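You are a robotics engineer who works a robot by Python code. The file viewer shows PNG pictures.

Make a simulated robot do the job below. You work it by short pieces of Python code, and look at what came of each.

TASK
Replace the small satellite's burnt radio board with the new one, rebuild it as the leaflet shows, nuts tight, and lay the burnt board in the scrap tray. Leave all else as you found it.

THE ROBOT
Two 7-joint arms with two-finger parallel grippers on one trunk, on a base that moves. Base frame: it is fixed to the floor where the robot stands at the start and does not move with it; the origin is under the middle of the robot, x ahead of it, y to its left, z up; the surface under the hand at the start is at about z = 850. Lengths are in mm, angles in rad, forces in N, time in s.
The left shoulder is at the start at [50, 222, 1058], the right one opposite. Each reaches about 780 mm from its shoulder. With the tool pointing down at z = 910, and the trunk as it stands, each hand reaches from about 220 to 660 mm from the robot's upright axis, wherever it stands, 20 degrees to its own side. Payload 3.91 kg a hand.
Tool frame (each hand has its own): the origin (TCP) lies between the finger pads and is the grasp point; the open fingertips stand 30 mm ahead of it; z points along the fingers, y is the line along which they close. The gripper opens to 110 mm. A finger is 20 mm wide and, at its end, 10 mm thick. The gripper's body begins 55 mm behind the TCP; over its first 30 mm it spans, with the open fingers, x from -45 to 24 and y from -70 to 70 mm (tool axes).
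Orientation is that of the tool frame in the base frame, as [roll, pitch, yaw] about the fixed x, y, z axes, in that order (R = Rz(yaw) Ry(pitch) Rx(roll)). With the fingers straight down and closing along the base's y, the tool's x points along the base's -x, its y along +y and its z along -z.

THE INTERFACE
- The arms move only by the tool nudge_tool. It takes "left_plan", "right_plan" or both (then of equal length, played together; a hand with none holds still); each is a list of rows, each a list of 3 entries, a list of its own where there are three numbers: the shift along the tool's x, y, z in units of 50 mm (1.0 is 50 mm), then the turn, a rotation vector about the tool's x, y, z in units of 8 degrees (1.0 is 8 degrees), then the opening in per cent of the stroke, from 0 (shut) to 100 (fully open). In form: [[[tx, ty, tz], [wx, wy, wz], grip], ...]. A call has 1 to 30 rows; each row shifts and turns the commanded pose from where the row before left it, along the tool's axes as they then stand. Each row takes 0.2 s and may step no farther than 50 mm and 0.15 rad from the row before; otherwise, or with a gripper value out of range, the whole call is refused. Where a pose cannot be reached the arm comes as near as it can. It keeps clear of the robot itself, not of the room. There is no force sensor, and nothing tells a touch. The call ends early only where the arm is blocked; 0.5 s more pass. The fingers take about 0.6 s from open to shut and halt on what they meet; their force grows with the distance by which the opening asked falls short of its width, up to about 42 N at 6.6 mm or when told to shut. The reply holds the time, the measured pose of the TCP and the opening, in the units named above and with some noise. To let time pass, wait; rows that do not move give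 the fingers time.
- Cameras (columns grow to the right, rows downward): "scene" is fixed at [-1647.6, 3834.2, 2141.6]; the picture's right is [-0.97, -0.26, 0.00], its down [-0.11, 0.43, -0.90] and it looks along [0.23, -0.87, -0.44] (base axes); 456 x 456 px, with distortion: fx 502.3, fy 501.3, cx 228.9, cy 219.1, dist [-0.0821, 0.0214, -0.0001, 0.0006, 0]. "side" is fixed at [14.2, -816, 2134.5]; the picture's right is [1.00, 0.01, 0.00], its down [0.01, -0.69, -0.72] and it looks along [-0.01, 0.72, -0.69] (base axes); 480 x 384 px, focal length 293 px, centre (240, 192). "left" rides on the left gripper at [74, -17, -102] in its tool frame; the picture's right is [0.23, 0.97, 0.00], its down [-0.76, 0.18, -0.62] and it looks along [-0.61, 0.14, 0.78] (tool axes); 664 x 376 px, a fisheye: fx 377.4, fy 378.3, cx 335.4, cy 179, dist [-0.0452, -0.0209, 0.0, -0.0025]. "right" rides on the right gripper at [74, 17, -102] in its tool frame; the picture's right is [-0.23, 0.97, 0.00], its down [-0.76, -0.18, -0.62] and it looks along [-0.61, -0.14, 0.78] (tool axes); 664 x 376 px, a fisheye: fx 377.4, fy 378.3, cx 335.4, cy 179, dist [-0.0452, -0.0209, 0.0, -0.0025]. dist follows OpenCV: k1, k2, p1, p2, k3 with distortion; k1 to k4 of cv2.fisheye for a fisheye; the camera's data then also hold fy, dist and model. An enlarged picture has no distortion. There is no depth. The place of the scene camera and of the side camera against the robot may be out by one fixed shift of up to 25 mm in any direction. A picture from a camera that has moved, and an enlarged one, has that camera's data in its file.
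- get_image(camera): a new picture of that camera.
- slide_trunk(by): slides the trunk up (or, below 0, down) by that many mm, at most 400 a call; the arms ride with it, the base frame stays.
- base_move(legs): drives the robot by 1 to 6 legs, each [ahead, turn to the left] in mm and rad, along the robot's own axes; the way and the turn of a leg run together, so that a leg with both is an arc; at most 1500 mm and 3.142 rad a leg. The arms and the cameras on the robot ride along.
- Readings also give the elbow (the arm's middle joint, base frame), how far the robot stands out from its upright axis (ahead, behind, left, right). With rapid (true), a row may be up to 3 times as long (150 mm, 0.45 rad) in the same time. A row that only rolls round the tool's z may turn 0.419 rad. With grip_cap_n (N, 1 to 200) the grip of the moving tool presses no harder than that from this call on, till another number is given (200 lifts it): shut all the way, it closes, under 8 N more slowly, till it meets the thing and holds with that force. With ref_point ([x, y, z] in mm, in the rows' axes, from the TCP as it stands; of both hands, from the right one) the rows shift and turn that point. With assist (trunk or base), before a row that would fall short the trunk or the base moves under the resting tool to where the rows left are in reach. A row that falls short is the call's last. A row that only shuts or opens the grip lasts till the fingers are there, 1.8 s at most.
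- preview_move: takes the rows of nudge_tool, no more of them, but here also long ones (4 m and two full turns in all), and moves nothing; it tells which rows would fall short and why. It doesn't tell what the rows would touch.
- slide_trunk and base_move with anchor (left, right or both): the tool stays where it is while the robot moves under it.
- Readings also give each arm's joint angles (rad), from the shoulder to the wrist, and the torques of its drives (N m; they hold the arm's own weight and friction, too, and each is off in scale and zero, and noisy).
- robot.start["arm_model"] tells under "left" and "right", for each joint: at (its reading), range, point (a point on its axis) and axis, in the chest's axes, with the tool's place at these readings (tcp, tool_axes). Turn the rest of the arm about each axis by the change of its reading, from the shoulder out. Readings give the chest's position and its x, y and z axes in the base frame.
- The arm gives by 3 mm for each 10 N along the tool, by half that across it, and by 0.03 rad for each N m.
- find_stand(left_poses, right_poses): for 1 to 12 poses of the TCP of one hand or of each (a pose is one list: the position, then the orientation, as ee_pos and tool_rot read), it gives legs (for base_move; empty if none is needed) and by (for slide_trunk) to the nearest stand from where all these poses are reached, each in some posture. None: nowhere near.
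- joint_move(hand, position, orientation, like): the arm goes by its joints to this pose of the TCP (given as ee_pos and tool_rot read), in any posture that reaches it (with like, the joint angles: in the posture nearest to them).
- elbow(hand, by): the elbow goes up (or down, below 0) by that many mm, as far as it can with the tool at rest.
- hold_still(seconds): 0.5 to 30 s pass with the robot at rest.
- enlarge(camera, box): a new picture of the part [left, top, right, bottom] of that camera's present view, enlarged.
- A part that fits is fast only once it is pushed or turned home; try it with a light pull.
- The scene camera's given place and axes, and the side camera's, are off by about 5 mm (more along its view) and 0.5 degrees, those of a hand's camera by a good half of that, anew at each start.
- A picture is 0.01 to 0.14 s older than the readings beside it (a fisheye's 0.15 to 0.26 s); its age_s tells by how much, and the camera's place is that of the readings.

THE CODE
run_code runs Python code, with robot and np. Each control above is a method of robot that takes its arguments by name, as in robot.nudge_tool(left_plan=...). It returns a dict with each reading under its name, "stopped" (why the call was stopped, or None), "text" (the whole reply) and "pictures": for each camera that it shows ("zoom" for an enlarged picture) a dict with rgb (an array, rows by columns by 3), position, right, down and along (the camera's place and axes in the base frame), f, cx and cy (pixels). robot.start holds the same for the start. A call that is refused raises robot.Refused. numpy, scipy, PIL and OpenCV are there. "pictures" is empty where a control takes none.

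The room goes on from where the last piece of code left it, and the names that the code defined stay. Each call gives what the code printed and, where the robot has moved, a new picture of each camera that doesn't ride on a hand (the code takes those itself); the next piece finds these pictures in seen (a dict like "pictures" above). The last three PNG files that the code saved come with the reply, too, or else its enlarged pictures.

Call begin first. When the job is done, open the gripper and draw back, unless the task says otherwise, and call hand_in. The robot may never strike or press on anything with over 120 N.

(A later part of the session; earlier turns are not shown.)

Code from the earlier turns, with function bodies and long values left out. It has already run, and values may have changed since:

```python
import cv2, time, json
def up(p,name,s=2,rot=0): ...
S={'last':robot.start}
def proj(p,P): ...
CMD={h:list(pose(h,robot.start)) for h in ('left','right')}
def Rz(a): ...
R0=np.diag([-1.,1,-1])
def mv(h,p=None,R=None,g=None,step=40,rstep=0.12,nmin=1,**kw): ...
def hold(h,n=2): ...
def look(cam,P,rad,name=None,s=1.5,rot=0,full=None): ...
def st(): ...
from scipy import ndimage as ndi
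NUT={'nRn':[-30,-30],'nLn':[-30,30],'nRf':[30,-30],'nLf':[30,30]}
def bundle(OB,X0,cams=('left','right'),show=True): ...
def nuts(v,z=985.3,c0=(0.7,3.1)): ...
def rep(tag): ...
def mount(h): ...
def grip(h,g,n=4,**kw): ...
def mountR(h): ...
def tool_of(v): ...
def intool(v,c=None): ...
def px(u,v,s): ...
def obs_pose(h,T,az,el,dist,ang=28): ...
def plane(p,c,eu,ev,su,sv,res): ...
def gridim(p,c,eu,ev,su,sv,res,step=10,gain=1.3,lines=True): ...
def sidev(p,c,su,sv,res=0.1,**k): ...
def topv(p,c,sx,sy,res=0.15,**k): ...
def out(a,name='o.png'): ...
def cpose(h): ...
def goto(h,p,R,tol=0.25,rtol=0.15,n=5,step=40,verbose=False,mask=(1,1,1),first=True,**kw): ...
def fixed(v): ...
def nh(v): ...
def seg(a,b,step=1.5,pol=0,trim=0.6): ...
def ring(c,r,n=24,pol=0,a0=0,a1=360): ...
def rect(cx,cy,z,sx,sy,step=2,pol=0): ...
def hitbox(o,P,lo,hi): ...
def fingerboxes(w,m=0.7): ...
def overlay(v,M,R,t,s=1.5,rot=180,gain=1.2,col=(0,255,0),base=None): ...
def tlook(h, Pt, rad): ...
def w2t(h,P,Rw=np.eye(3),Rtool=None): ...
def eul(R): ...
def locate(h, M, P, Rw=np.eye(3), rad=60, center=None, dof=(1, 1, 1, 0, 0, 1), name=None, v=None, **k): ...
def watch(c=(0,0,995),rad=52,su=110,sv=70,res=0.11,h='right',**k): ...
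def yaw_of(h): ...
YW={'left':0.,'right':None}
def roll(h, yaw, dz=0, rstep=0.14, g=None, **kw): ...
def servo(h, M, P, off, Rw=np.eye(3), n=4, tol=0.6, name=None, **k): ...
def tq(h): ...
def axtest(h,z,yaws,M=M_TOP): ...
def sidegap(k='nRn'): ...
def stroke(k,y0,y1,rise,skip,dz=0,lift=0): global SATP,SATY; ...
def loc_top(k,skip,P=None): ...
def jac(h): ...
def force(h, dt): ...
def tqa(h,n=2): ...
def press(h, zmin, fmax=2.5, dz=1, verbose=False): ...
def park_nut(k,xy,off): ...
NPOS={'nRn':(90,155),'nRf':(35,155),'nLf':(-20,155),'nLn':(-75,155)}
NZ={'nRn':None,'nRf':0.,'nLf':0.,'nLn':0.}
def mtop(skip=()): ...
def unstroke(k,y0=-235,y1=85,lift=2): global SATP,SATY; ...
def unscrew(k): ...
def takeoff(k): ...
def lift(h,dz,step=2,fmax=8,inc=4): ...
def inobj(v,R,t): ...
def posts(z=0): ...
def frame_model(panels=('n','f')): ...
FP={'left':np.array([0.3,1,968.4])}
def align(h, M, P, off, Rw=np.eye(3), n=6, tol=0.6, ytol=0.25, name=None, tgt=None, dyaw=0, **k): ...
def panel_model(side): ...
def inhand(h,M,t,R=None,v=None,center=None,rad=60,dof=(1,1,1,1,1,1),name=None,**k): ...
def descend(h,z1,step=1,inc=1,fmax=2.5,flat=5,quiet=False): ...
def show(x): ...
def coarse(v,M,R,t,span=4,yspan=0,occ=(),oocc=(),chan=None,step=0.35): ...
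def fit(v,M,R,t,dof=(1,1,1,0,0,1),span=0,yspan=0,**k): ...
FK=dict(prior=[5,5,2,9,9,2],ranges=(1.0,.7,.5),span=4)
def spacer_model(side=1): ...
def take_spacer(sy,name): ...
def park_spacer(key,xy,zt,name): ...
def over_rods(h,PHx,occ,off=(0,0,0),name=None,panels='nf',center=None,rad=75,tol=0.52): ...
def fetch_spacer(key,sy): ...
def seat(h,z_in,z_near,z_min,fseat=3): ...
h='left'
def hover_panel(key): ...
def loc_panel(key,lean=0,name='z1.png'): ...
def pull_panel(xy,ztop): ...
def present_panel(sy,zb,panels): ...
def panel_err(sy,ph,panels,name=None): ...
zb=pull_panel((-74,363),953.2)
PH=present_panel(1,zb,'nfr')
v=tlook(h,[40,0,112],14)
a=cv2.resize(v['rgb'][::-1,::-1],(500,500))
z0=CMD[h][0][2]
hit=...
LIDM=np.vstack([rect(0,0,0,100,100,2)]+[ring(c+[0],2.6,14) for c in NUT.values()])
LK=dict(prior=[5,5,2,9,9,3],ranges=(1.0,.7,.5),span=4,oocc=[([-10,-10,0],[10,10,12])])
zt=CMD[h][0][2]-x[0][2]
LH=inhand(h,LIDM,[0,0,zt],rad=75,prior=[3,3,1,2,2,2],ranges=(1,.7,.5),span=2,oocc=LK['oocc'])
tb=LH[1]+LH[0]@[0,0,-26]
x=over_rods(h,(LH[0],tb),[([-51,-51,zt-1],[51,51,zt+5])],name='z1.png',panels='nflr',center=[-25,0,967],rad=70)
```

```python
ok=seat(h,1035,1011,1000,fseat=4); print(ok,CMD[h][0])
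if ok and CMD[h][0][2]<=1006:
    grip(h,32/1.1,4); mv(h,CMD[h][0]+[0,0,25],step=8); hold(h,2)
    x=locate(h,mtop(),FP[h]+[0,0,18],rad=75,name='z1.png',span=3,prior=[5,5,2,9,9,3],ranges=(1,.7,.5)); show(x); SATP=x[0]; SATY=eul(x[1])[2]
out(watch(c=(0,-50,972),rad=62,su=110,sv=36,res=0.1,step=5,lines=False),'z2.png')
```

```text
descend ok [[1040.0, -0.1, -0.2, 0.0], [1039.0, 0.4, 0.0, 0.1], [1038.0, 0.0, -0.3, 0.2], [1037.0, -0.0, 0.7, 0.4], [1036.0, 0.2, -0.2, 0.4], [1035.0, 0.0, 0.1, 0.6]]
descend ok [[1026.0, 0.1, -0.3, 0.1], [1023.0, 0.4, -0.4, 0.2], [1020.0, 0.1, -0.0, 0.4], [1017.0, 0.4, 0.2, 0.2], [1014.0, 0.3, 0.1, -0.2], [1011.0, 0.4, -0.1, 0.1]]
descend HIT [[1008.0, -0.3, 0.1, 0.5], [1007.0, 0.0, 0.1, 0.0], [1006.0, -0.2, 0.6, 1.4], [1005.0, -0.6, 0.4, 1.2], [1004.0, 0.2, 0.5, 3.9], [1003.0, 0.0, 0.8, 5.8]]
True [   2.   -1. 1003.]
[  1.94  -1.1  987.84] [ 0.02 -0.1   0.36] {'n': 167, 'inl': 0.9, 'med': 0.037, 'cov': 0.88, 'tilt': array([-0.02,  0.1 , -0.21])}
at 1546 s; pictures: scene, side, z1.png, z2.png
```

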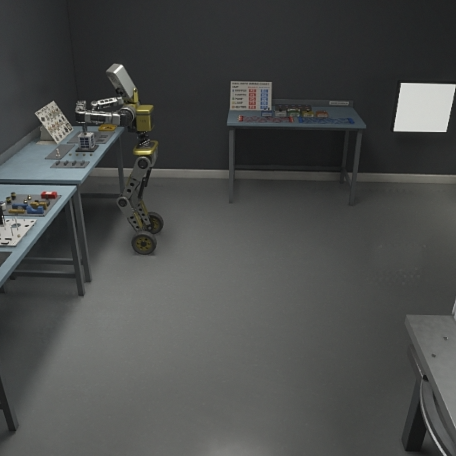

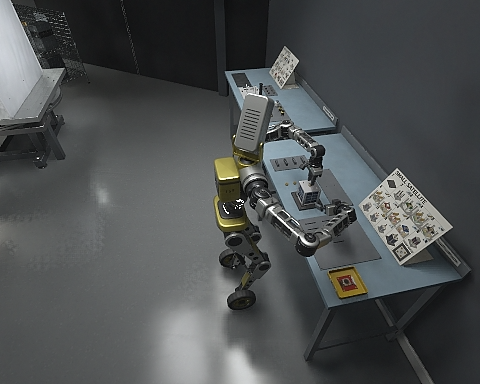

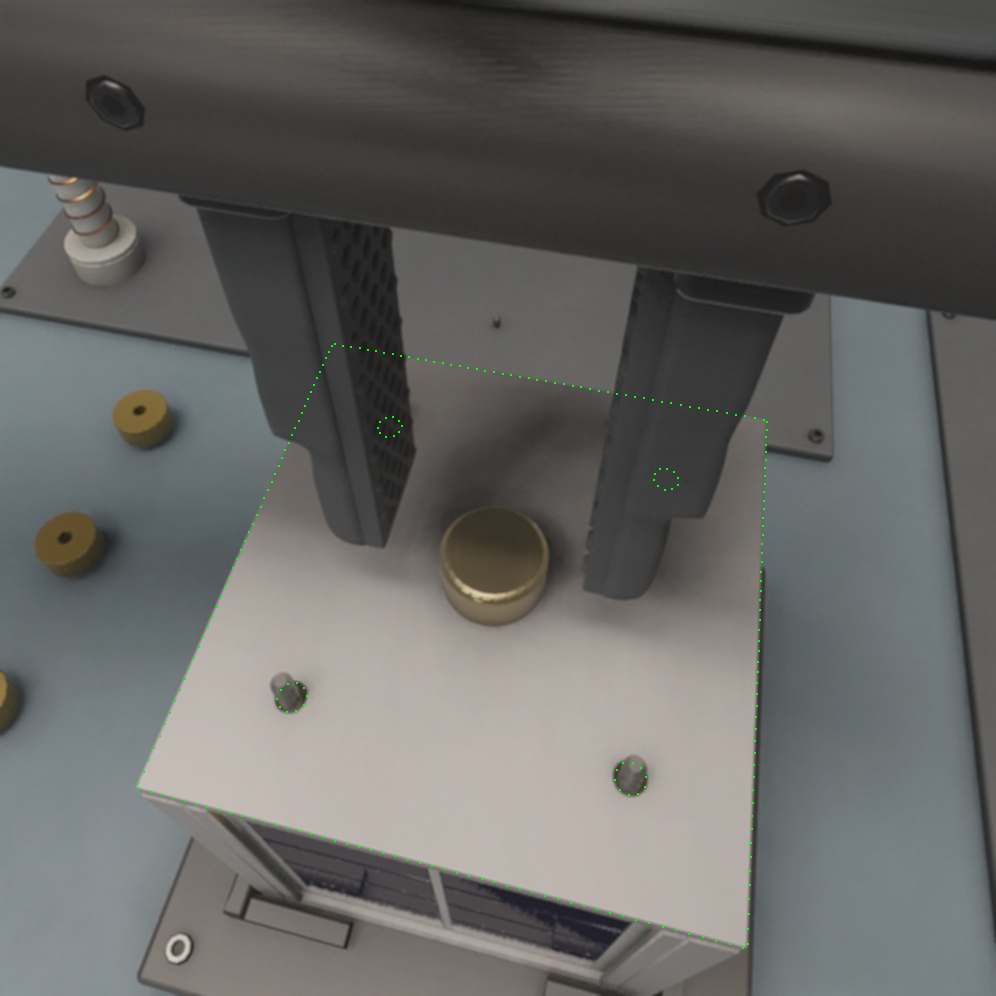

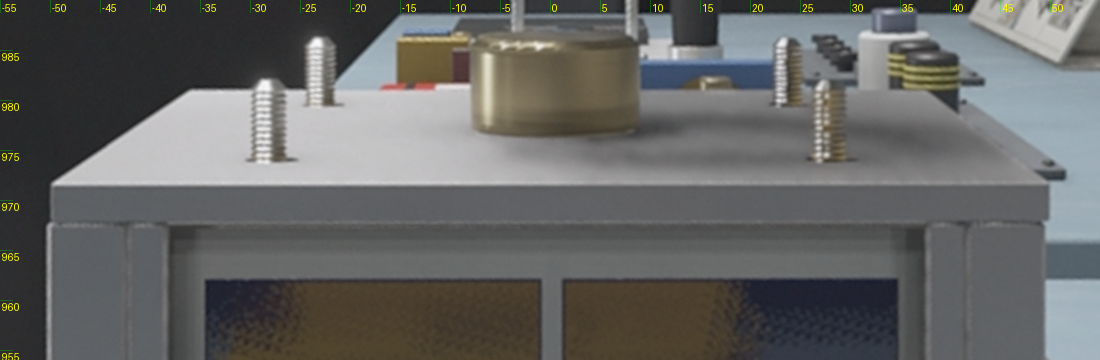

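```python
grip(h,100,4); mv(h,[2,10,1050]); hold(h,2)
x=locate(h,mtop(),SATP,rad=68,span=2,prior=[5,5,2,9,9,3],ranges=(1,.7,.5)); show(x); SATP=x[0]
q=inobj(x[2]['v'],x[2]['Rt'],x[2]['tt'])
tiles=[]
for k,c in NUT.items():
    v=tlook(h,x[2]['tt']+x[2]['Rt']@(c+[-8]),16); q=inobj(v,x[2]['Rt'],x[2]['tt'])
    tiles.append(topv(q,c+[-5.0],12,12,0.04,step=2))
out(np.hstack(tiles),'z1.png')
NUTM=np.vstack([ring([0,0,0],2.45,20),ring([0,0,0],9.95,48),ring([0,0,-10],9.95,16,0,120,240)])
NK=dict(prior=[5,5,.7,9,9,3],ranges=(1.0,.7,.5),dof=(1,1,1,0,0,0),span=4)
def fetch_nut(k):
    h='left'; xy=NPOS[k]; grip(h,32/1.1,1,grip_cap_n=200); mv(h,[*CMD[h][0][:2],1050],step=20); roll(h,0,rstep=0.3); mv(h,[xy[0],xy[1]-2,1050]); mv(h,[xy[0],xy[1]-2,908]); hold(h,2)
    x=servo(h,NUTM,[xy[0],xy[1]-2,865],[0,0,0],rad=28,tol=0.55,**NK); assert x[2]['inl']>0.6
    mv(h,[*CMD[h][0][:2],round(x[0][2]+21.3)],step=6); zt=CMD[h][0][2]-x[0][2]; hold(h,1); grip(h,0,5); print(S['last'][h+'_gripper_width'],zt)
    mv(h,CMD[h][0]+[0,0,10],step=3); mv(h,[*CMD[h][0][:2],1050],step=25); hold(h,1)
    return inhand(h,NUTM,[0,0,zt],rad=24,dof=(1,1,1,0,0,0),prior=[3,1,.4,1,1,1],ranges=(1,.7,.5),span=1.5,name='z2.png')
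NH=fetch_nut('nRn')
```

```text
[  2.54  -0.98 987.21] [-0.   -0.01  0.36] {'n': 230, 'inl': 0.87, 'med': 0.06, 'cov': 0.85, 'tilt': array([ 0.  ,  0.01, -0.31])}
servo 1 err [-0.04 -0.08] at [ 88.96 153.92 864.84] [-0.01 -0.03  0.08] 0.94 84 tilt [ 0.01  0.03 -0.08]
17.5 21.159472720189456
in hand [ 0.12 -0.06 21.25] [0. 0. 0.] {'n': 66, 'inl': 0.89, 'med': 0.066, 'cov': 0.89}
at 1561 s; pictures: scene, side, z1.png, z2.png
```

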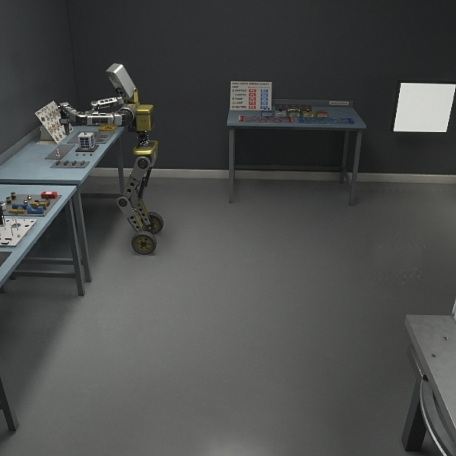

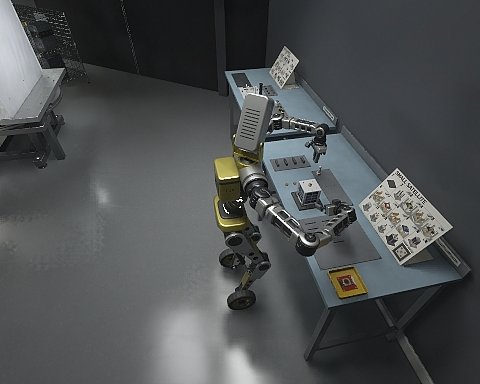

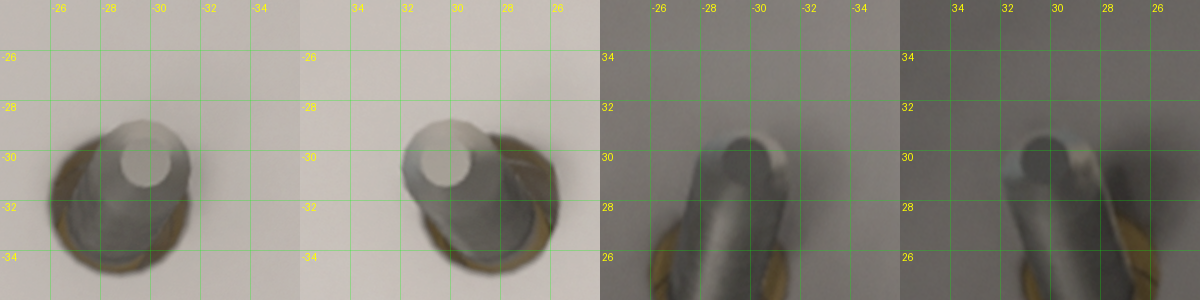

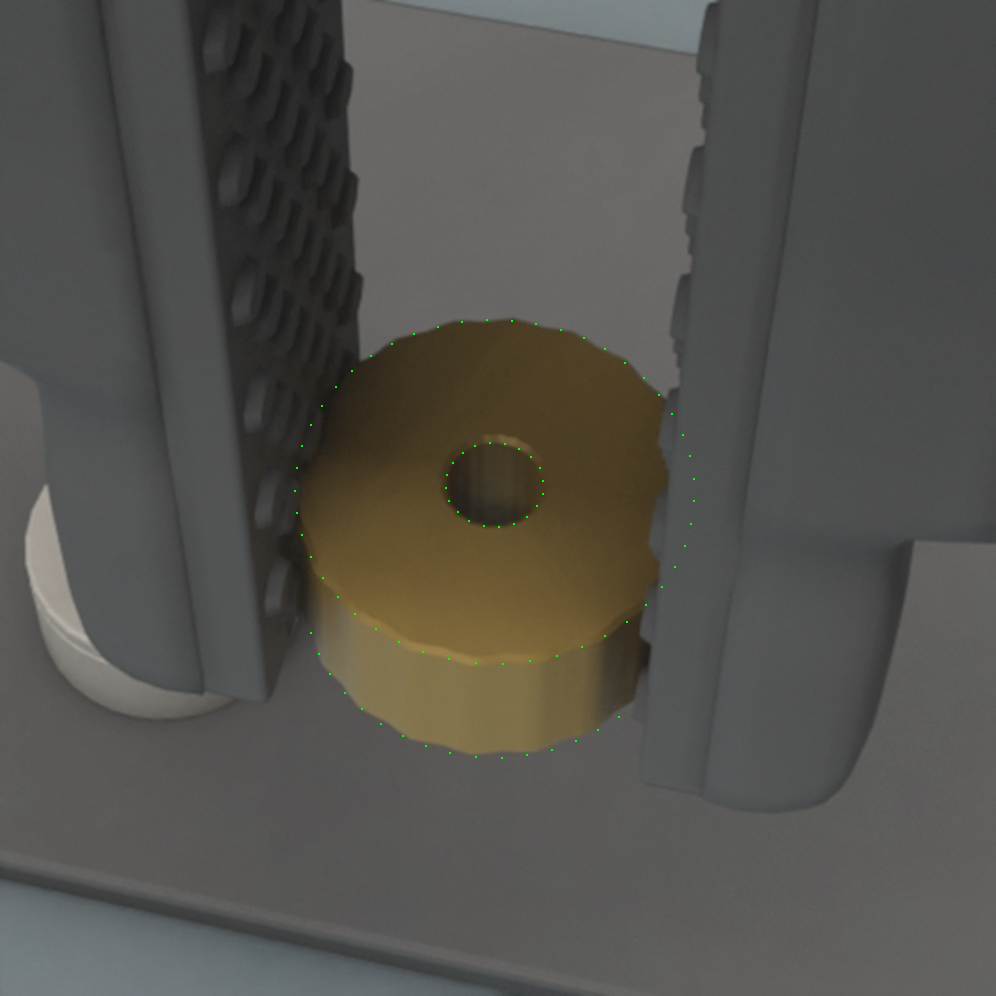

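```python
ROFF=np.array([-0.45,0.2,0])
TK=dict(prior=[5,5,1,9,9,3],ranges=(1,.7,.5),span=2.5,rad=65)
def present_nut(k,NH):
    global SATP,SATY
    h='left'; c=NUT[k]; zt=NH[1][2]
    mv(h,[round(SATP[0]+c[0]),round(SATP[1]+c[1]),1050]); roll(h,85,rstep=0.25); mv(h,[*CMD[h][0][:2],round(SATP[2]-5+4+14+zt)],step=10); hold(h,2)
    for i in range(5):
        x=locate(h,mtop(),SATP,Rz(np.radians(SATY)),center=[c[0]*.5,c[1]*.5,980],occ=[([-10,-10,zt-1],[10,10,zt+14])],**TK); SATP=x[0]; SATY=eul(x[1])[2]
        e=(x[0]+x[1]@(np.r_[c,-5]+ROFF)-CMD[h][0]-CMD[h][1]@(NH[1]+[0,0,14]))
        if np.abs(e[:2]).max()<0.55: break
        assert np.abs(e[:2]).max()<4 and x[2]['inl']>0.6
        mv(h,CMD[h][0]+np.r_[np.where(np.abs(e[:2])>0.55,np.round(e[:2]),0),0]); hold(h,2)
    print('nut err',e.round(2),x[2]['inl'],x[2]['n'],SATP.round(2)); return e
def nutview(k,z=981):
    c=NUT[k]; v=look('right',[c[0],c[1],z],24); return sidev(v,[c[0],c[1],z],36,34,0.08,step=2,lines=False)
e=present_nut('nRn',NH); a=nutview('nRn',985)
z0=CMD[h][0][2]; hit=descend(h,z0-13,fmax=2.0); b=nutview('nRn',985); out(np.hstack([a,b])); print(z0,CMD[h][0])
```

```text
nut err [ 0.46 -0.13 -4.03] 0.89 131 [  1.65  -1.17 986.86]
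descend HIT [[1020.0, 0.2, -0.0, -0.1], [1019.0, -0.0, -0.2, -0.5], [1018.0, 0.2, -0.3, -0.4], [1017.0, 0.1, -0.2, 0.2], [1016.0, -0.2, 0.1, 0.6], [1015.0, 0.2, -0.6, -1.8], [1014.0, 0.0, -0.1, 0.0], [1013.0, 0.3, -0.0, -0.4], [1012.0, 0.5, 0.4, 0.4], [1011.0, 0.1, 0.0, 2.4]]
1021.0 [ -29.  -31. 1011.]
at 1575 s; pictures: scene, side, o.png
```

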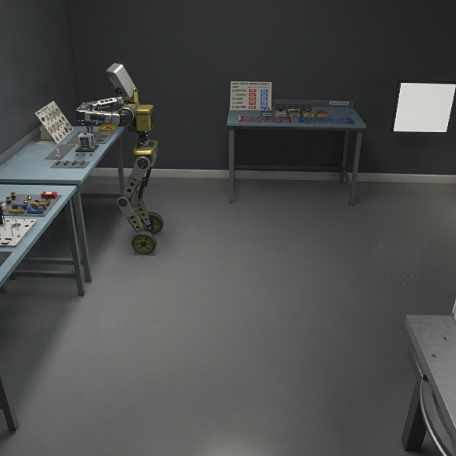

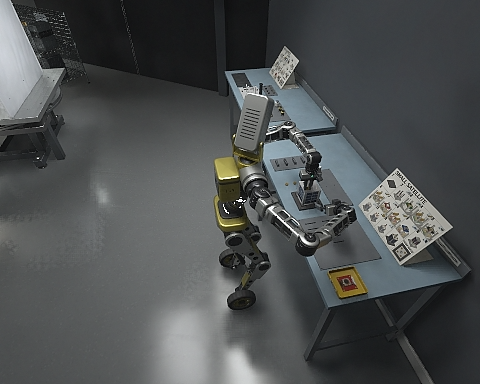

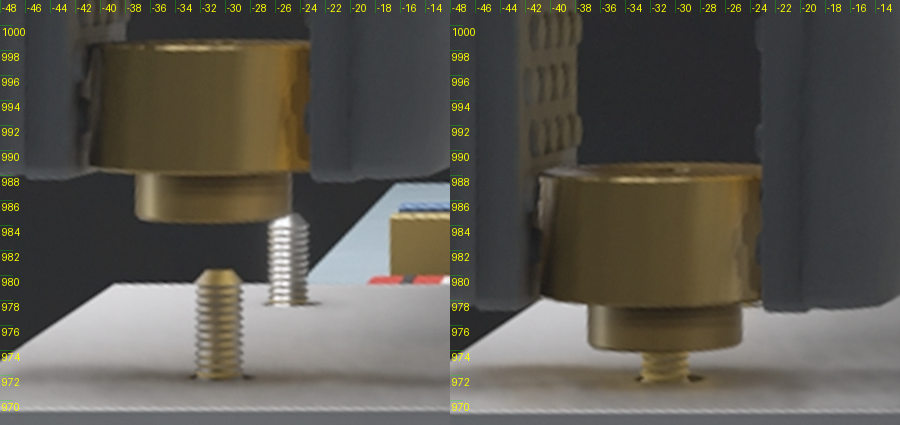

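```python
def turn_in(y1,inc=40,tmax=0.22):
    h='left'; T=[]
    while YW[h]>y1+1e-6:
        roll(h,max(y1,YW[h]-inc)); T.append(float(tq(h)[6]))
        if T[-1]<-tmax: break
    return T
def pulltest(d=3):
    h='left'; t=tqa(h); mv(h,CMD[h][0]+[0,0,d],step=1); F=force(h,tqa(h)-t); mv(h,CMD[h][0]-[0,0,d],step=1); hold(h,1); return F.round(1)
print(turn_in(-235),tq(h)); print(pulltest()); grip(h,32/1.1,3); roll(h,85,rstep=0.4); hold(h,1); out(nutview('nRn'))
```

```text
[-0.1, -0.05, -0.01, -0.04, -0.01, -0.02, -0.06, 0.0] [12.19  0.29  6.41  0.72 -0.09  0.07  0.  ]
[-0.2 -0.4 -8. ]
at 1593 s; pictures: scene, side, o.png
```

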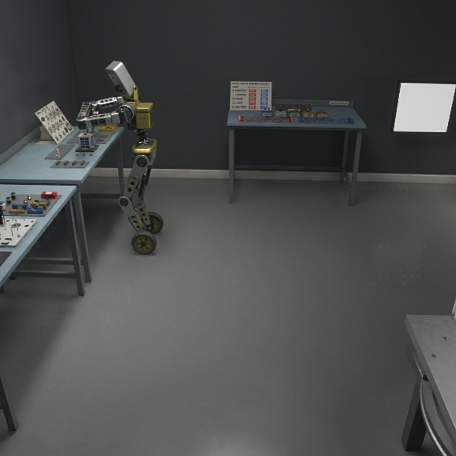

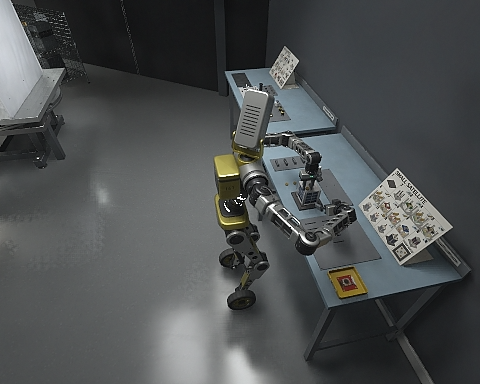

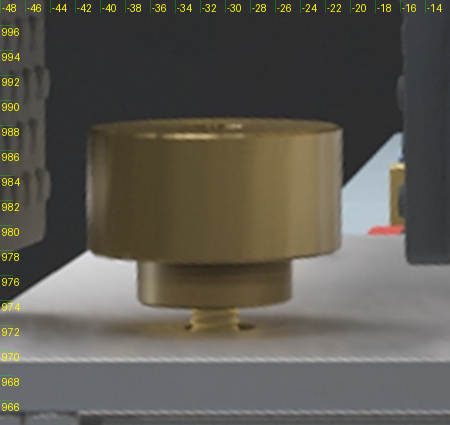

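```python
st(); NZ['nRn']=2.15
def t7(n=2): return float(tqa('left',n)[6])
def instroke(k,fine=False,tmax=0.2,y0=85,y1=-225):
    global SATP,SATY
    h='left'; c=NUT[k]
    grip(h,32/1.1,1); 
    if YW[h]!=y0: roll(h,y0,rstep=0.4)
    hold(h,1)
    x=servo(h,mtop_in(),SATP,np.r_[c,0]+ROFF,Rz(np.radians(SATY)),center=[c[0]*.5,c[1]*.5,985],tol=0.55,**{**TK,'span':1.5}); SATP=x[0]; SATY=eul(x[1])[2]
    z=round(SATP[2]+NZ[k]+21.5-CMD[h][0][2])
    if z: mv(h,CMD[h][0]+[0,0,z],step=10); hold(h,1)
    grip(h,0,4); T=[]; done=False
    while YW[h]>y1+1e-6:
        inc=8 if (T and T[-1][1]<-0.085) else (20 if fine else 80)
        y=max(y1,YW[h]-inc); NZ[k]=max(0,NZ[k]-0.7*(YW[h]-y)/360); roll(h,y); t=t7(1) if fine or tq(h)[6]<-0.08 else float(tq(h)[6])
        if t<-tmax: t=t7(3)
        T.append((round(YW[h]),round(t,2)))
        if t<-tmax: done=True; break
    print('  gap~%.2f'%NZ[k],S['last']['left_gripper_width'],T); return done
def mtop_in():
    L=[rect(0,0,-14,100,100,2)]
    for k,c in NUT.items():
        if NZ[k] is None: L.append(ring(c+[-14],2.6,10))
        else: p=np.r_[c,NZ[k]]+ROFF; L+=[ring(p,2.45,16),ring(p,9.95,24)]
    return np.vstack(L)
ims=[]
for i in range(3):
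    d=instroke('nRn',fine=NZ['nRn']<1.0,tmax=0.17)
    if d: break
    grip(h,32/1.1,3); roll(h,85,rstep=0.4); hold(h,1); ims.append(nutview('nRn'))
out(np.hstack(ims)); st()
```

```text
left [ -30.9  -29.7 1007.4] rpy [-0.15 -0.23 84.77] w 31.3 q [1.41, 0.16, -1.34, 1.69, 1.43, -1.8, 2.97] el [ -73.  247. 1134.]
right [  16.8 -203.1 1013.9] rpy [ -0.03 -58.79  90.27] w 110.0 q [1.28, 1.18, -1.42, 1.71, 2.45, -1.07, -1.37] el [-240. -491. 1142.]
t 1593.1 chest [-418.2   -2.3 1179.1] [-421.0, 62.0]
servo 0 err [-0.27 -0.33] at [  1.03  -1.38 987.05] [-0.2   0.2   0.28] 0.9 166 tilt [ 0.2 -0.2 -0.4]
  gap~1.55 17.4 [(5, -0.02), (-75, -0.04), (-155, -0.03), (-225, 0.07)]
servo 0 err [-0.39  0.04] at [  1.07  -1.17 987.43] [-0.05 -0.21 -0.02] 0.85 166 tilt [ 0.05  0.22 -0.33]
  gap~0.94 17.7 [(5, 0.07), (-75, 0.02), (-155, 0.08), (-225, -0.07)]
servo 0 err [ 0.31 -0.16] at [  1.7   -1.29 986.94] [-0.27  0.13  0.12] 0.92 165 tilt [ 0.27 -0.13 -0.45]
  gap~0.34 17.6 [(65, 0.04), (45, 0.04), (25, 0.02), (5, -0.01), (-15, 0.06), (-35, -0.04), (-55, -0.05), (-75, -0.05), (-95, -0.02), (-115, -0.01), (-135, 0.04), (-155, -0.05), (-175, 0.02), (-195, 0.04), (-215, 0.07), (-225, 0.0)]
left [ -31.   -29.8 1005.6] rpy [-0.03  0.17 84.31] w 31.6 q [1.42, 0.18, -1.39, 1.69, 1.44, -1.74, 2.96] el [ -73.  251. 1149.]
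right [  15.9 -203.  1013.7] rpy [ -0.03 -58.79  90.27] w 110.0 q [1.24, 1.17, -1.4, 1.7, 2.44, -1.06, -1.39] el [-237. -491. 1147.]
t 1655.0 chest [-416.9   -3.1 1190.7] [-432.0, 51.0]
at 1655 s; pictures: scene, side, o.png
```

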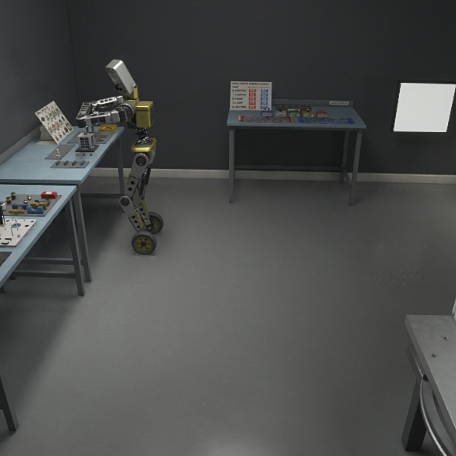

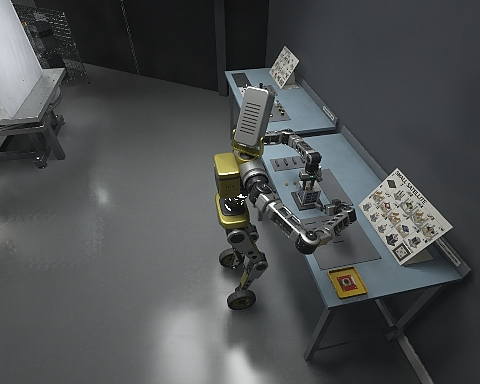

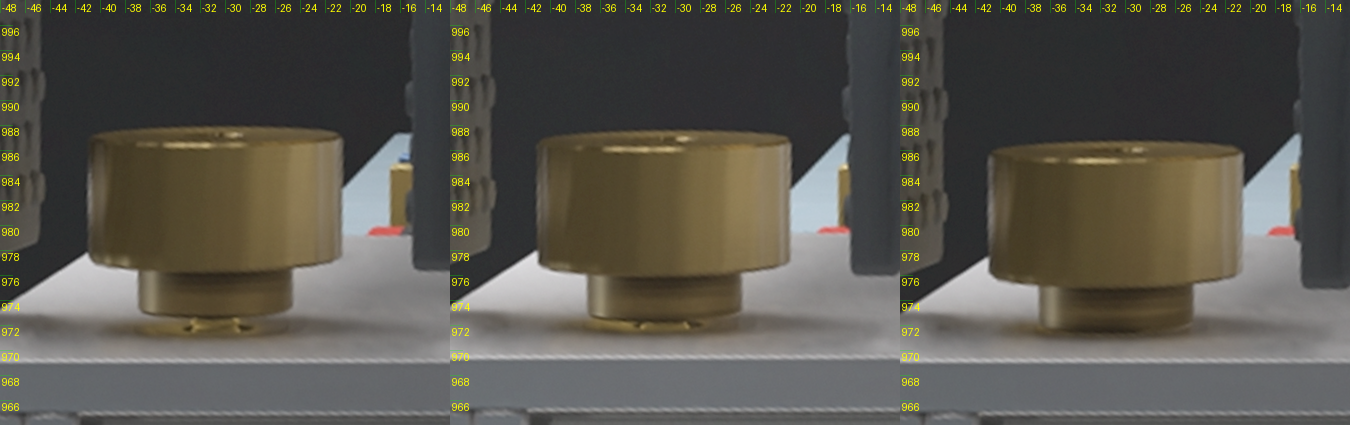

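```python
def tighten(k,tmax,inc=12,y0=85,y1=-225,n=2,maxang=999):
    global SATP,SATY
    h='left'; c=NUT[k]; grip(h,32/1.1,1)
    if abs(YW[h]-y0)>1e-6: roll(h,y0,rstep=0.4)
    hold(h,1)
    x=servo(h,mtop_in(),SATP,np.r_[c,0]+ROFF,Rz(np.radians(SATY)),center=[c[0]*.5,c[1]*.5,985],tol=0.55,**{**TK,'span':1.5}); SATP=x[0]; SATY=eul(x[1])[2]
    z=round(SATP[2]+NZ[k]+21.3-CMD[h][0][2])
    if z: mv(h,CMD[h][0]+[0,0,z],step=10); hold(h,1)
    grip(h,0,4); T=[]; done=False
    while YW[h]>max(y1,y0-maxang)+1e-6:
        i_=5 if (T and T[-1][1]<-0.09) else inc
        y=max(y1,YW[h]-i_); NZ[k]=max(0,NZ[k]-0.7*(YW[h]-y)/360); roll(h,y,rstep=0.07); t=t7(n)
        if t<-tmax: t=(t+t7(2))/2
        T.append((round(YW[h]),round(t,2)))
        if t<-tmax: done=True; break
    x=loc_top(k,(k,)); print('  tighten',done,S['last']['left_gripper_width'],T,'sat yaw',eul(x[1])[2]); return done
d=tighten('nRn',0.16); out(nutview('nRn'))
```

```text
servo 0 err [ 0.47 -0.39] at [  1.72  -1.38 987.26] [0.12 0.06 0.4 ] 0.88 163 tilt [-0.12 -0.06 -0.66]
  tighten False 17.6 [(73, 0.07), (61, 0.02), (49, 0.01), (37, 0.0), (25, 0.01), (13, 0.03), (1, 0.05), (-11, 0.03), (-23, -0.06), (-35, -0.03), (-47, -0.04), (-59, -0.05), (-71, -0.06), (-83, -0.08), (-95, -0.09), (-107, -0.08), (-119, -0.1), (-124, -0.08), (-136, -0.1), (-141, -0.11), (-146, -0.16), (-151, -0.04), (-163, -0.05), (-175, -0.1), (-180, -0.1), (-185, -0.12), (-190, -0.11), (-195, -0.13), (-200, -0.13), (-205, 0.07), (-217, -0.12), (-222, -0.14), (-225, -0.12)] sat yaw -0.26
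at 1706 s; pictures: scene, side, o.png
```

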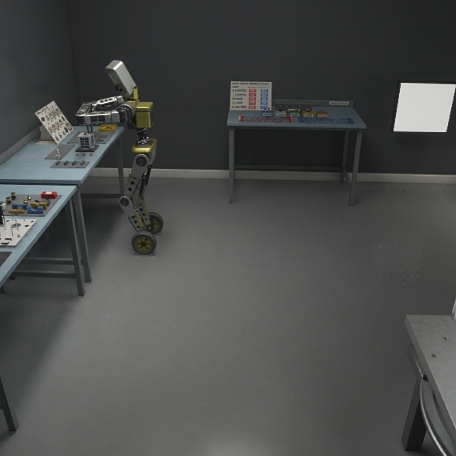

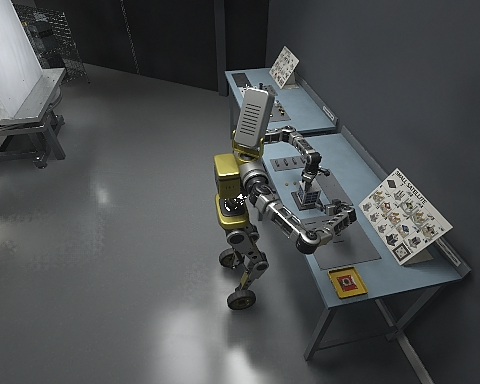

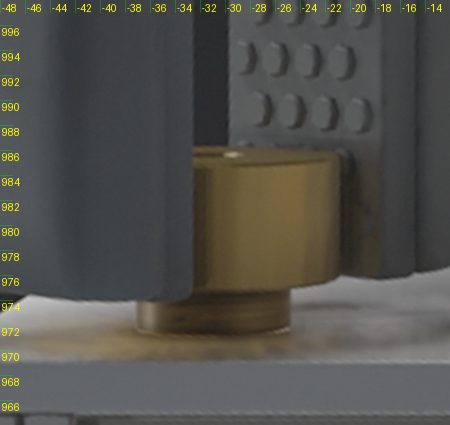

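```python
grip(h,32/1.1,3); roll(h,20,rstep=0.4); hold(h,1)
def knurl(v,t,show_=False):
    # radius of the nut's top rim against angle, in the tool frame
    th=np.radians(np.arange(0,360,1.0)); rs=np.arange(9.2,10.8,0.03)
    P=np.stack([t[0]+np.outer(np.cos(th),rs),t[1]+np.outer(np.sin(th),rs),np.full((360,len(rs)),t[2])],-1)
    uv=proj(v,P.reshape(-1,3)); im=ndi.gaussian_filter(np.asarray(v['rgb'],np.float32),(0.8,0.8,0))
    pol=np.stack([ndi.map_coordinates(im[...,c],[uv[:,1],uv[:,0]],order=1) for c in range(3)],-1).reshape(360,len(rs),3)
    g=np.linalg.norm(np.gradient(pol,axis=1),axis=2); w=np.clip(g-0.5*g.max(1,keepdims=True),0,None)+1e-9; r=(w*rs).sum(1)/w.sum(1)
    return th,r,pol
zt=CMD[h][0][2]-SATP[2]
Rn,tn,v=inhand(h,NUTM,[0,0,zt],rad=16,dof=(1,1,1,0,0,0),prior=[3,3,.4,1,1,1],ranges=(1,.7,.5),span=1.5)
th,r,pol=knurl(v,tn); sel=(np.abs(np.degrees(th)-180)<70)
rr=r[sel]-np.polyval(np.polyfit(th[sel],r[sel],4),th[sel])
print([(N,round(abs((rr*np.exp(-1j*N*th[sel])).mean())*2,3)) for N in range(14,32)])
up(v,'z1.png',1.3,180)
```

```text
in hand [ 0.31 -0.87 21.8 ] [0. 0. 0.] {'n': 84, 'inl': 0.85, 'med': 0.101, 'cov': 0.85}
[(14, np.float64(0.021)), (15, np.float64(0.005)), (16, np.float64(0.018)), (17, np.float64(0.02)), (18, np.float64(0.017)), (19, np.float64(0.054)), (20, np.float64(0.074)), (21, np.float64(0.058)), (22, np.float64(0.021)), (23, np.float64(0.007)), (24, np.float64(0.011)), (25, np.float64(0.005)), (26, np.float64(0.01)), (27, np.float64(0.009)), (28, np.float64(0.011)), (29, np.float64(0.008)), (30, np.float64(0.008)), (31, np.float64(0.013))]
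at 1711 s; pictures: scene, side, z1.png
```

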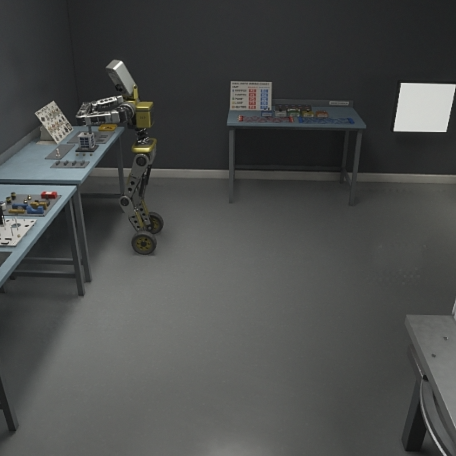

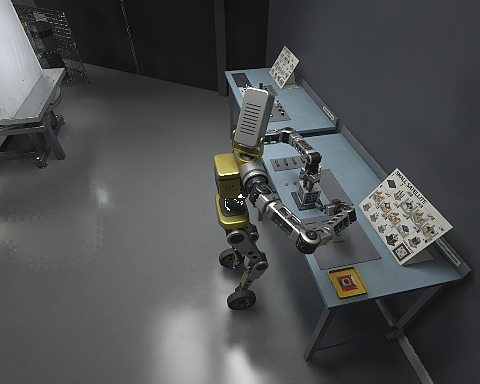

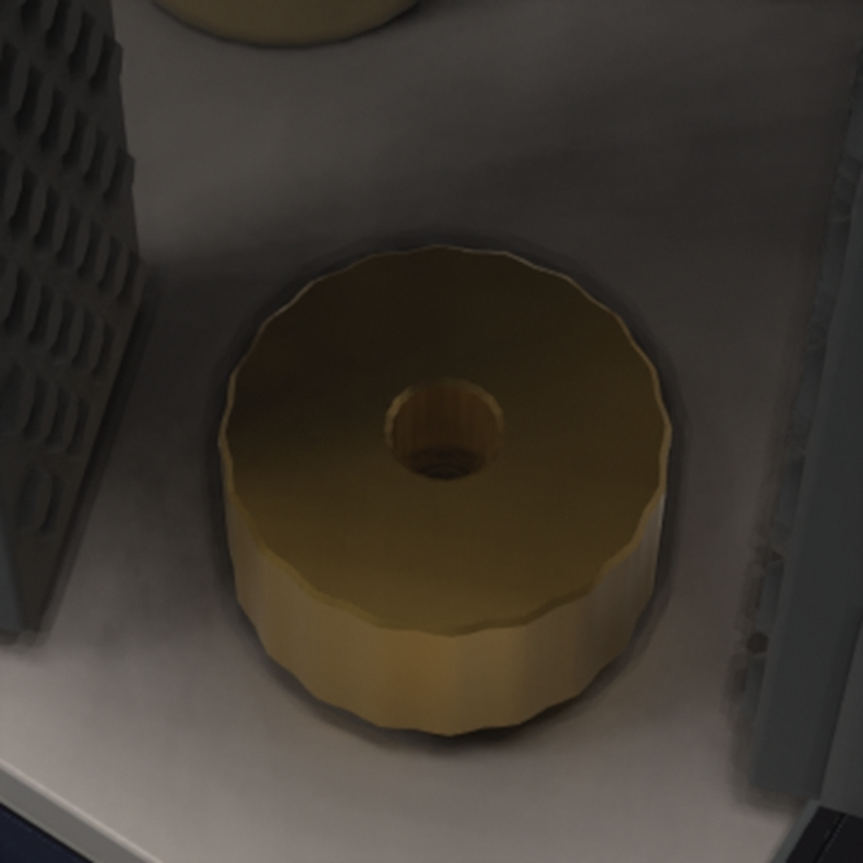

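```python
def phase(t0):
    v=tlook('left',t0,16); Rn,tn,info=fit(v,NUTM,R0.copy(),t0,(1,1,1,0,0,0),prior=[2,2,.3,1,1,1],ranges=(.8,.5),span=1.0)
    th,r,_=knurl(v,tn); z=[]
    for c0 in (0,180):
        d=(np.degrees(th)-c0+180)%360-180; s_=np.abs(d)<=45; rr=r[s_]-np.polyval(np.polyfit(d[s_],r[s_],3),d[s_]); z.append((np.clip(rr,-.2,.2)*np.exp(-20j*th[s_])).mean())
    return tn,round(float(np.degrees(np.angle(sum(z)))/20),1),round(float(abs(sum(z))),3)
mv(h,CMD[h][0]+np.r_[np.round((CMD[h][1]@tn)[:2]),0]); hold(h,1)
grip(h,0,5,grip_cap_n=200); tn=np.array([0,0,tn[2]]); tn,p,a=phase(tn); print(S['last']['left_gripper_width'],tn.round(2),p,a,t7())
for i in range(12):
    roll(h,YW[h]-4,rstep=0.07); t=t7(2); tn,p,a=phase(tn); print(YW[h],round(t,2),'knurl',p,a,tn.round(2),S['last']['left_gripper_width'])
    if t<-0.3: break
```

```text
18.4 [-0.07  0.04 21.84] -3.1 0.101 0.030000000000000002
16 -0.08 knurl -0.5 0.113 [-0.13  0.   21.87] 18.7
12 -0.02 knurl 3.4 0.08 [-0.2  -0.05 21.89] 18.3
8 0.06 knurl 8.0 0.084 [-0.25 -0.   21.92] 17.9
4 -0.04 knurl -6.3 0.086 [-0.25 -0.04 21.96] 17.8
0 -0.15 knurl -3.6 0.087 [-0.17 -0.03 21.97] 17.7
-4 -0.19 knurl -3.3 0.082 [-0.17 -0.04 21.98] 17.7
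-8 -0.14 knurl -3.0 0.091 [-0.17 -0.07 22.  ] 17.7
-12 -0.15 knurl -3.0 0.088 [-0.19 -0.07 22.03] 17.7
-16 -0.18 knurl -3.0 0.088 [-0.2  -0.11 22.03] 17.7
-20 -0.17 knurl -2.8 0.074 [-0.23 -0.08 22.05] 17.7
-24 -0.17 knurl -2.6 0.073 [-0.21 -0.08 22.05] 17.7
-28 -0.15 knurl -2.6 0.09 [-0.23 -0.08 22.06] 17.7
at 1727 s; pictures: scene, side, 3448_zoom.png, 3453_zoom.png, 3458_zoom.png
```

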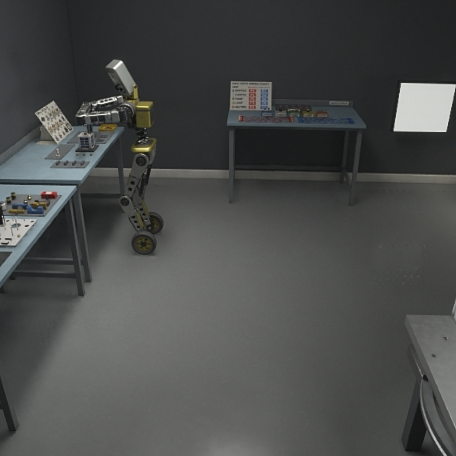

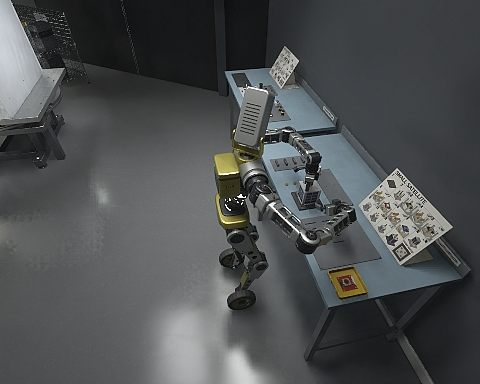

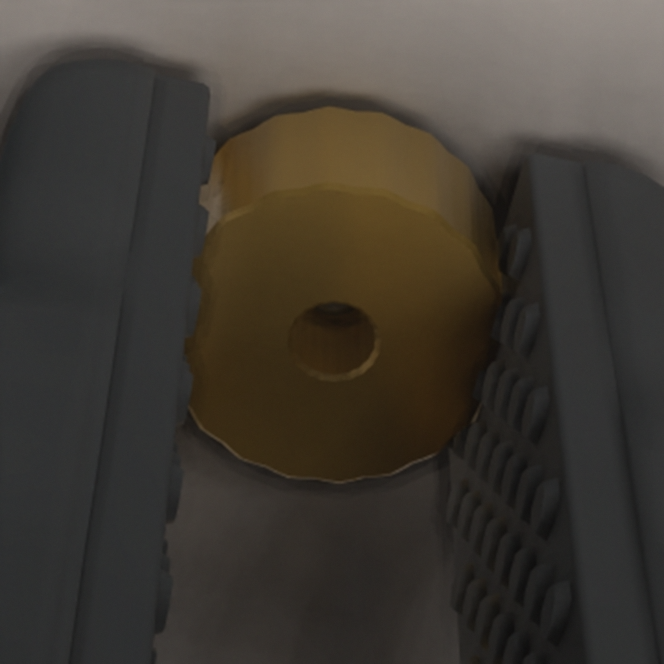

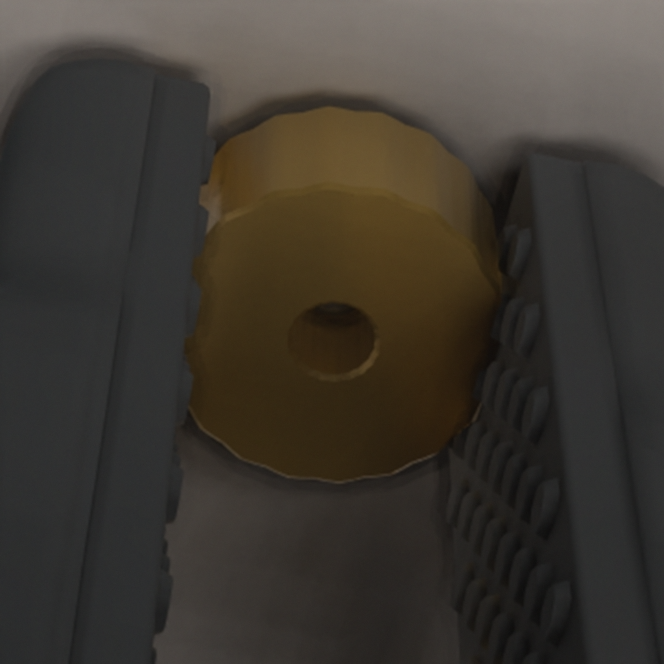

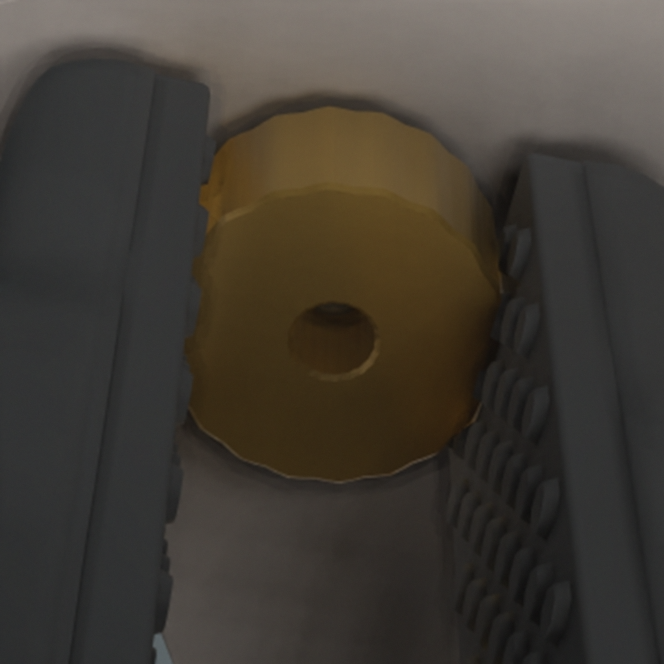

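```python
NZ['nRn']=0.
def release_up():
    grip('left',32/1.1,3); mv('left',CMD['left'][0]+[0,0,20],step=8)
def start_nut(k):
    h='left'; NH=fetch_nut(k); e=present_nut(k,NH); assert np.abs(e[:2]).max()<0.8
    z0=CMD[h][0][2]; hit=descend(h,z0-13,fmax=2.0,quiet=True); gap=CMD[h][0][2]-NH[1][2]-SATP[2]; print('gap',gap.round(2))
    assert hit and gap<3.6
    print(turn_in(-225,inc=80)); F=pulltest(); print('pull',F); assert F[2]<-4
    NZ[k]=2.2
def run_down(k):
    for i in range(3):
        d=instroke(k,fine=False,tmax=0.17)
        if d: break
    grip('left',32/1.1,3); roll('left',85,rstep=0.4); hold('left',1); return nutview(k)
release_up(); start_nut('nLf'); a=run_down('nLf'); out(a); st()
```

```text
servo 1 err [ 0.09 -0.08] at [-20.91 152.92 865.11] [-0.15 -0.03  0.49] 0.96 84 tilt [ 0.15  0.03 -0.49]
17.4 20.89081074815647
in hand [-0.24  0.02 20.9 ] [0. 0. 0.] {'n': 63, 'inl': 0.95, 'med': 0.054, 'cov': 0.95}
nut err [-0.17 -0.32 -4.06] 0.73 141 [  2.2   -2.17 987.15]
descend HIT [[1014.0, 0.1, -0.4, 0.2], [1013.0, -0.6, 0.9, -0.7], [1012.0, 0.1, 0.2, 0.5], [1011.0, -0.4, 0.1, 0.0], [1010.0, 0.1, -0.1, 0.3], [1009.0, 0.4, 0.5, 2.6]]
gap 0.95
[-0.07, -0.02, -0.03, -0.03]
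pull [ 0.4 -2.4 -3.8]
Traceback (most recent call last):
  File "code98", line 16, in <module>
    release_up(); start_nut('nLf'); a=run_down('nLf'); out(a); st()
                  ~~~~~~~~~^^^^^^^
  File "code98", line 9, in start_nut
    print(turn_in(-225,inc=80)); F=pulltest(); print('pull',F); assert F[2]<-4
                                                                       ^^^^^^^
AssertionError
at 1770 s; pictures: scene, side, z2.png
```

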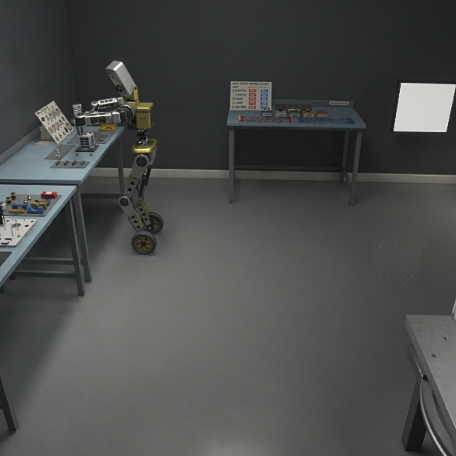

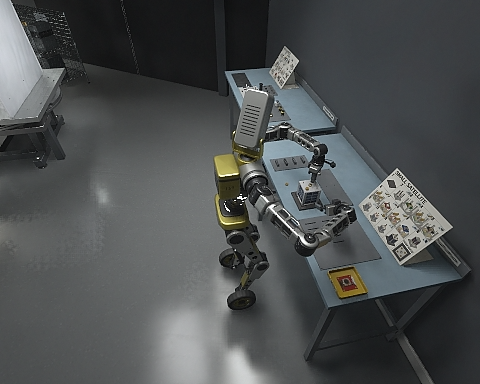

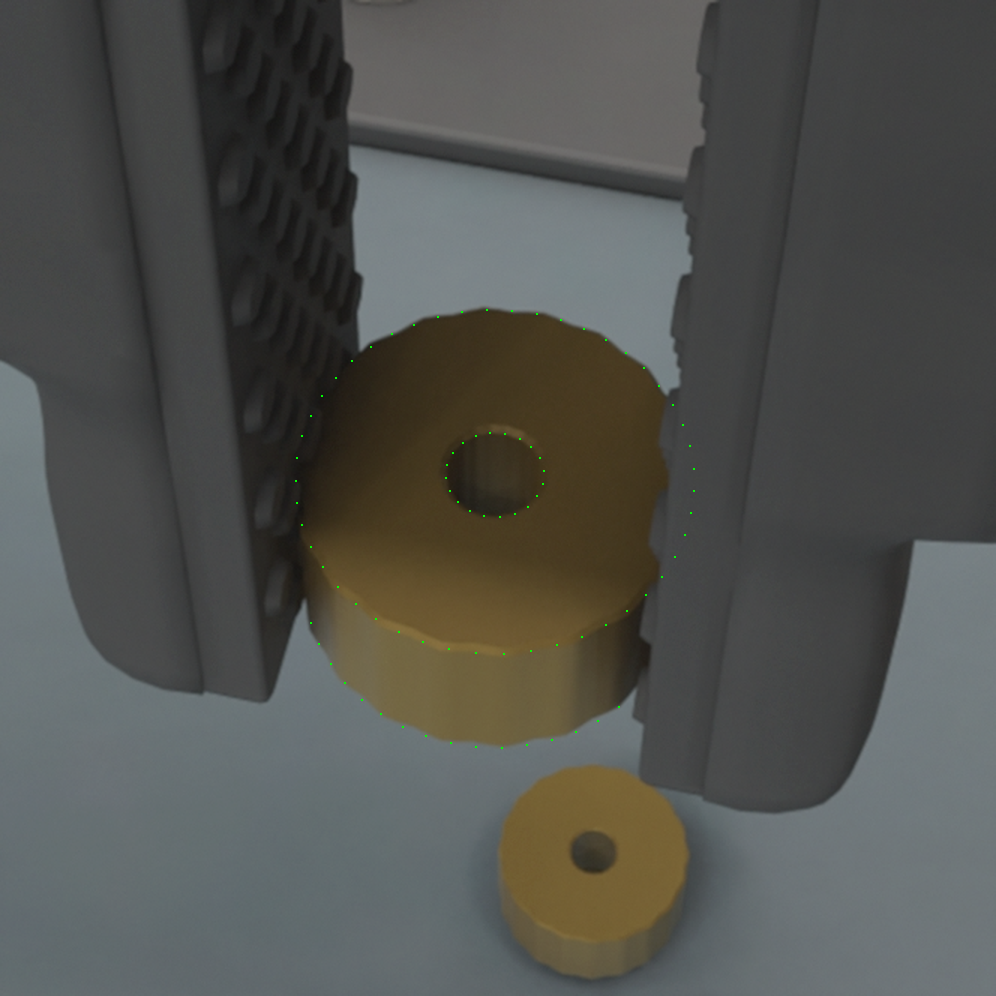

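```python
roll(h,-180,rstep=0.14) if False else None
a=nutview('nLf'); xa=loc_top('nLf',('nLf',)); t=tqa(h); mv(h,CMD[h][0]+[0,0,3],step=1); F=force(h,tqa(h)-t); b=nutview('nLf'); xb=loc_top('nLf',('nLf',)); mv(h,CMD[h][0]-[0,0,3],step=1); hold(h,1)
c=NUT['nLf']; print(F.round(1),(xa[2]['tt']+xa[2]['Rt']@(c+[0])).round(2),(xb[2]['tt']+xb[2]['Rt']@(c+[0])).round(2))
grip(h,32/1.1,3); roll(h,85,rstep=0.4); hold(h,1); out(np.hstack([a,b,nutview('nLf')])); st()
```

```text
[ 0.1 -0.6 -3.7] [ 0.72 -0.32 22.12] [ 0.72 -0.3  22.12]
left [  29.7   28.7 1005.4] rpy [ 0.09  0.   84.54] w 31.4 q [1.42, 0.3, -1.34, 1.58, 1.43, -1.76, 2.72] el [ -80.  290. 1146.]
right [  16.9 -202.7 1013.7] rpy [  0.03 -58.79  90.27] w 110.0 q [1.16, 1.16, -1.28, 1.7, 2.39, -1.1, -1.34] el [-245. -491. 1137.]
t 1777.1 chest [-418.3   -3.2 1183.1] [-422.0, 60.0]
at 1777 s; pictures: scene, side, o.png
```

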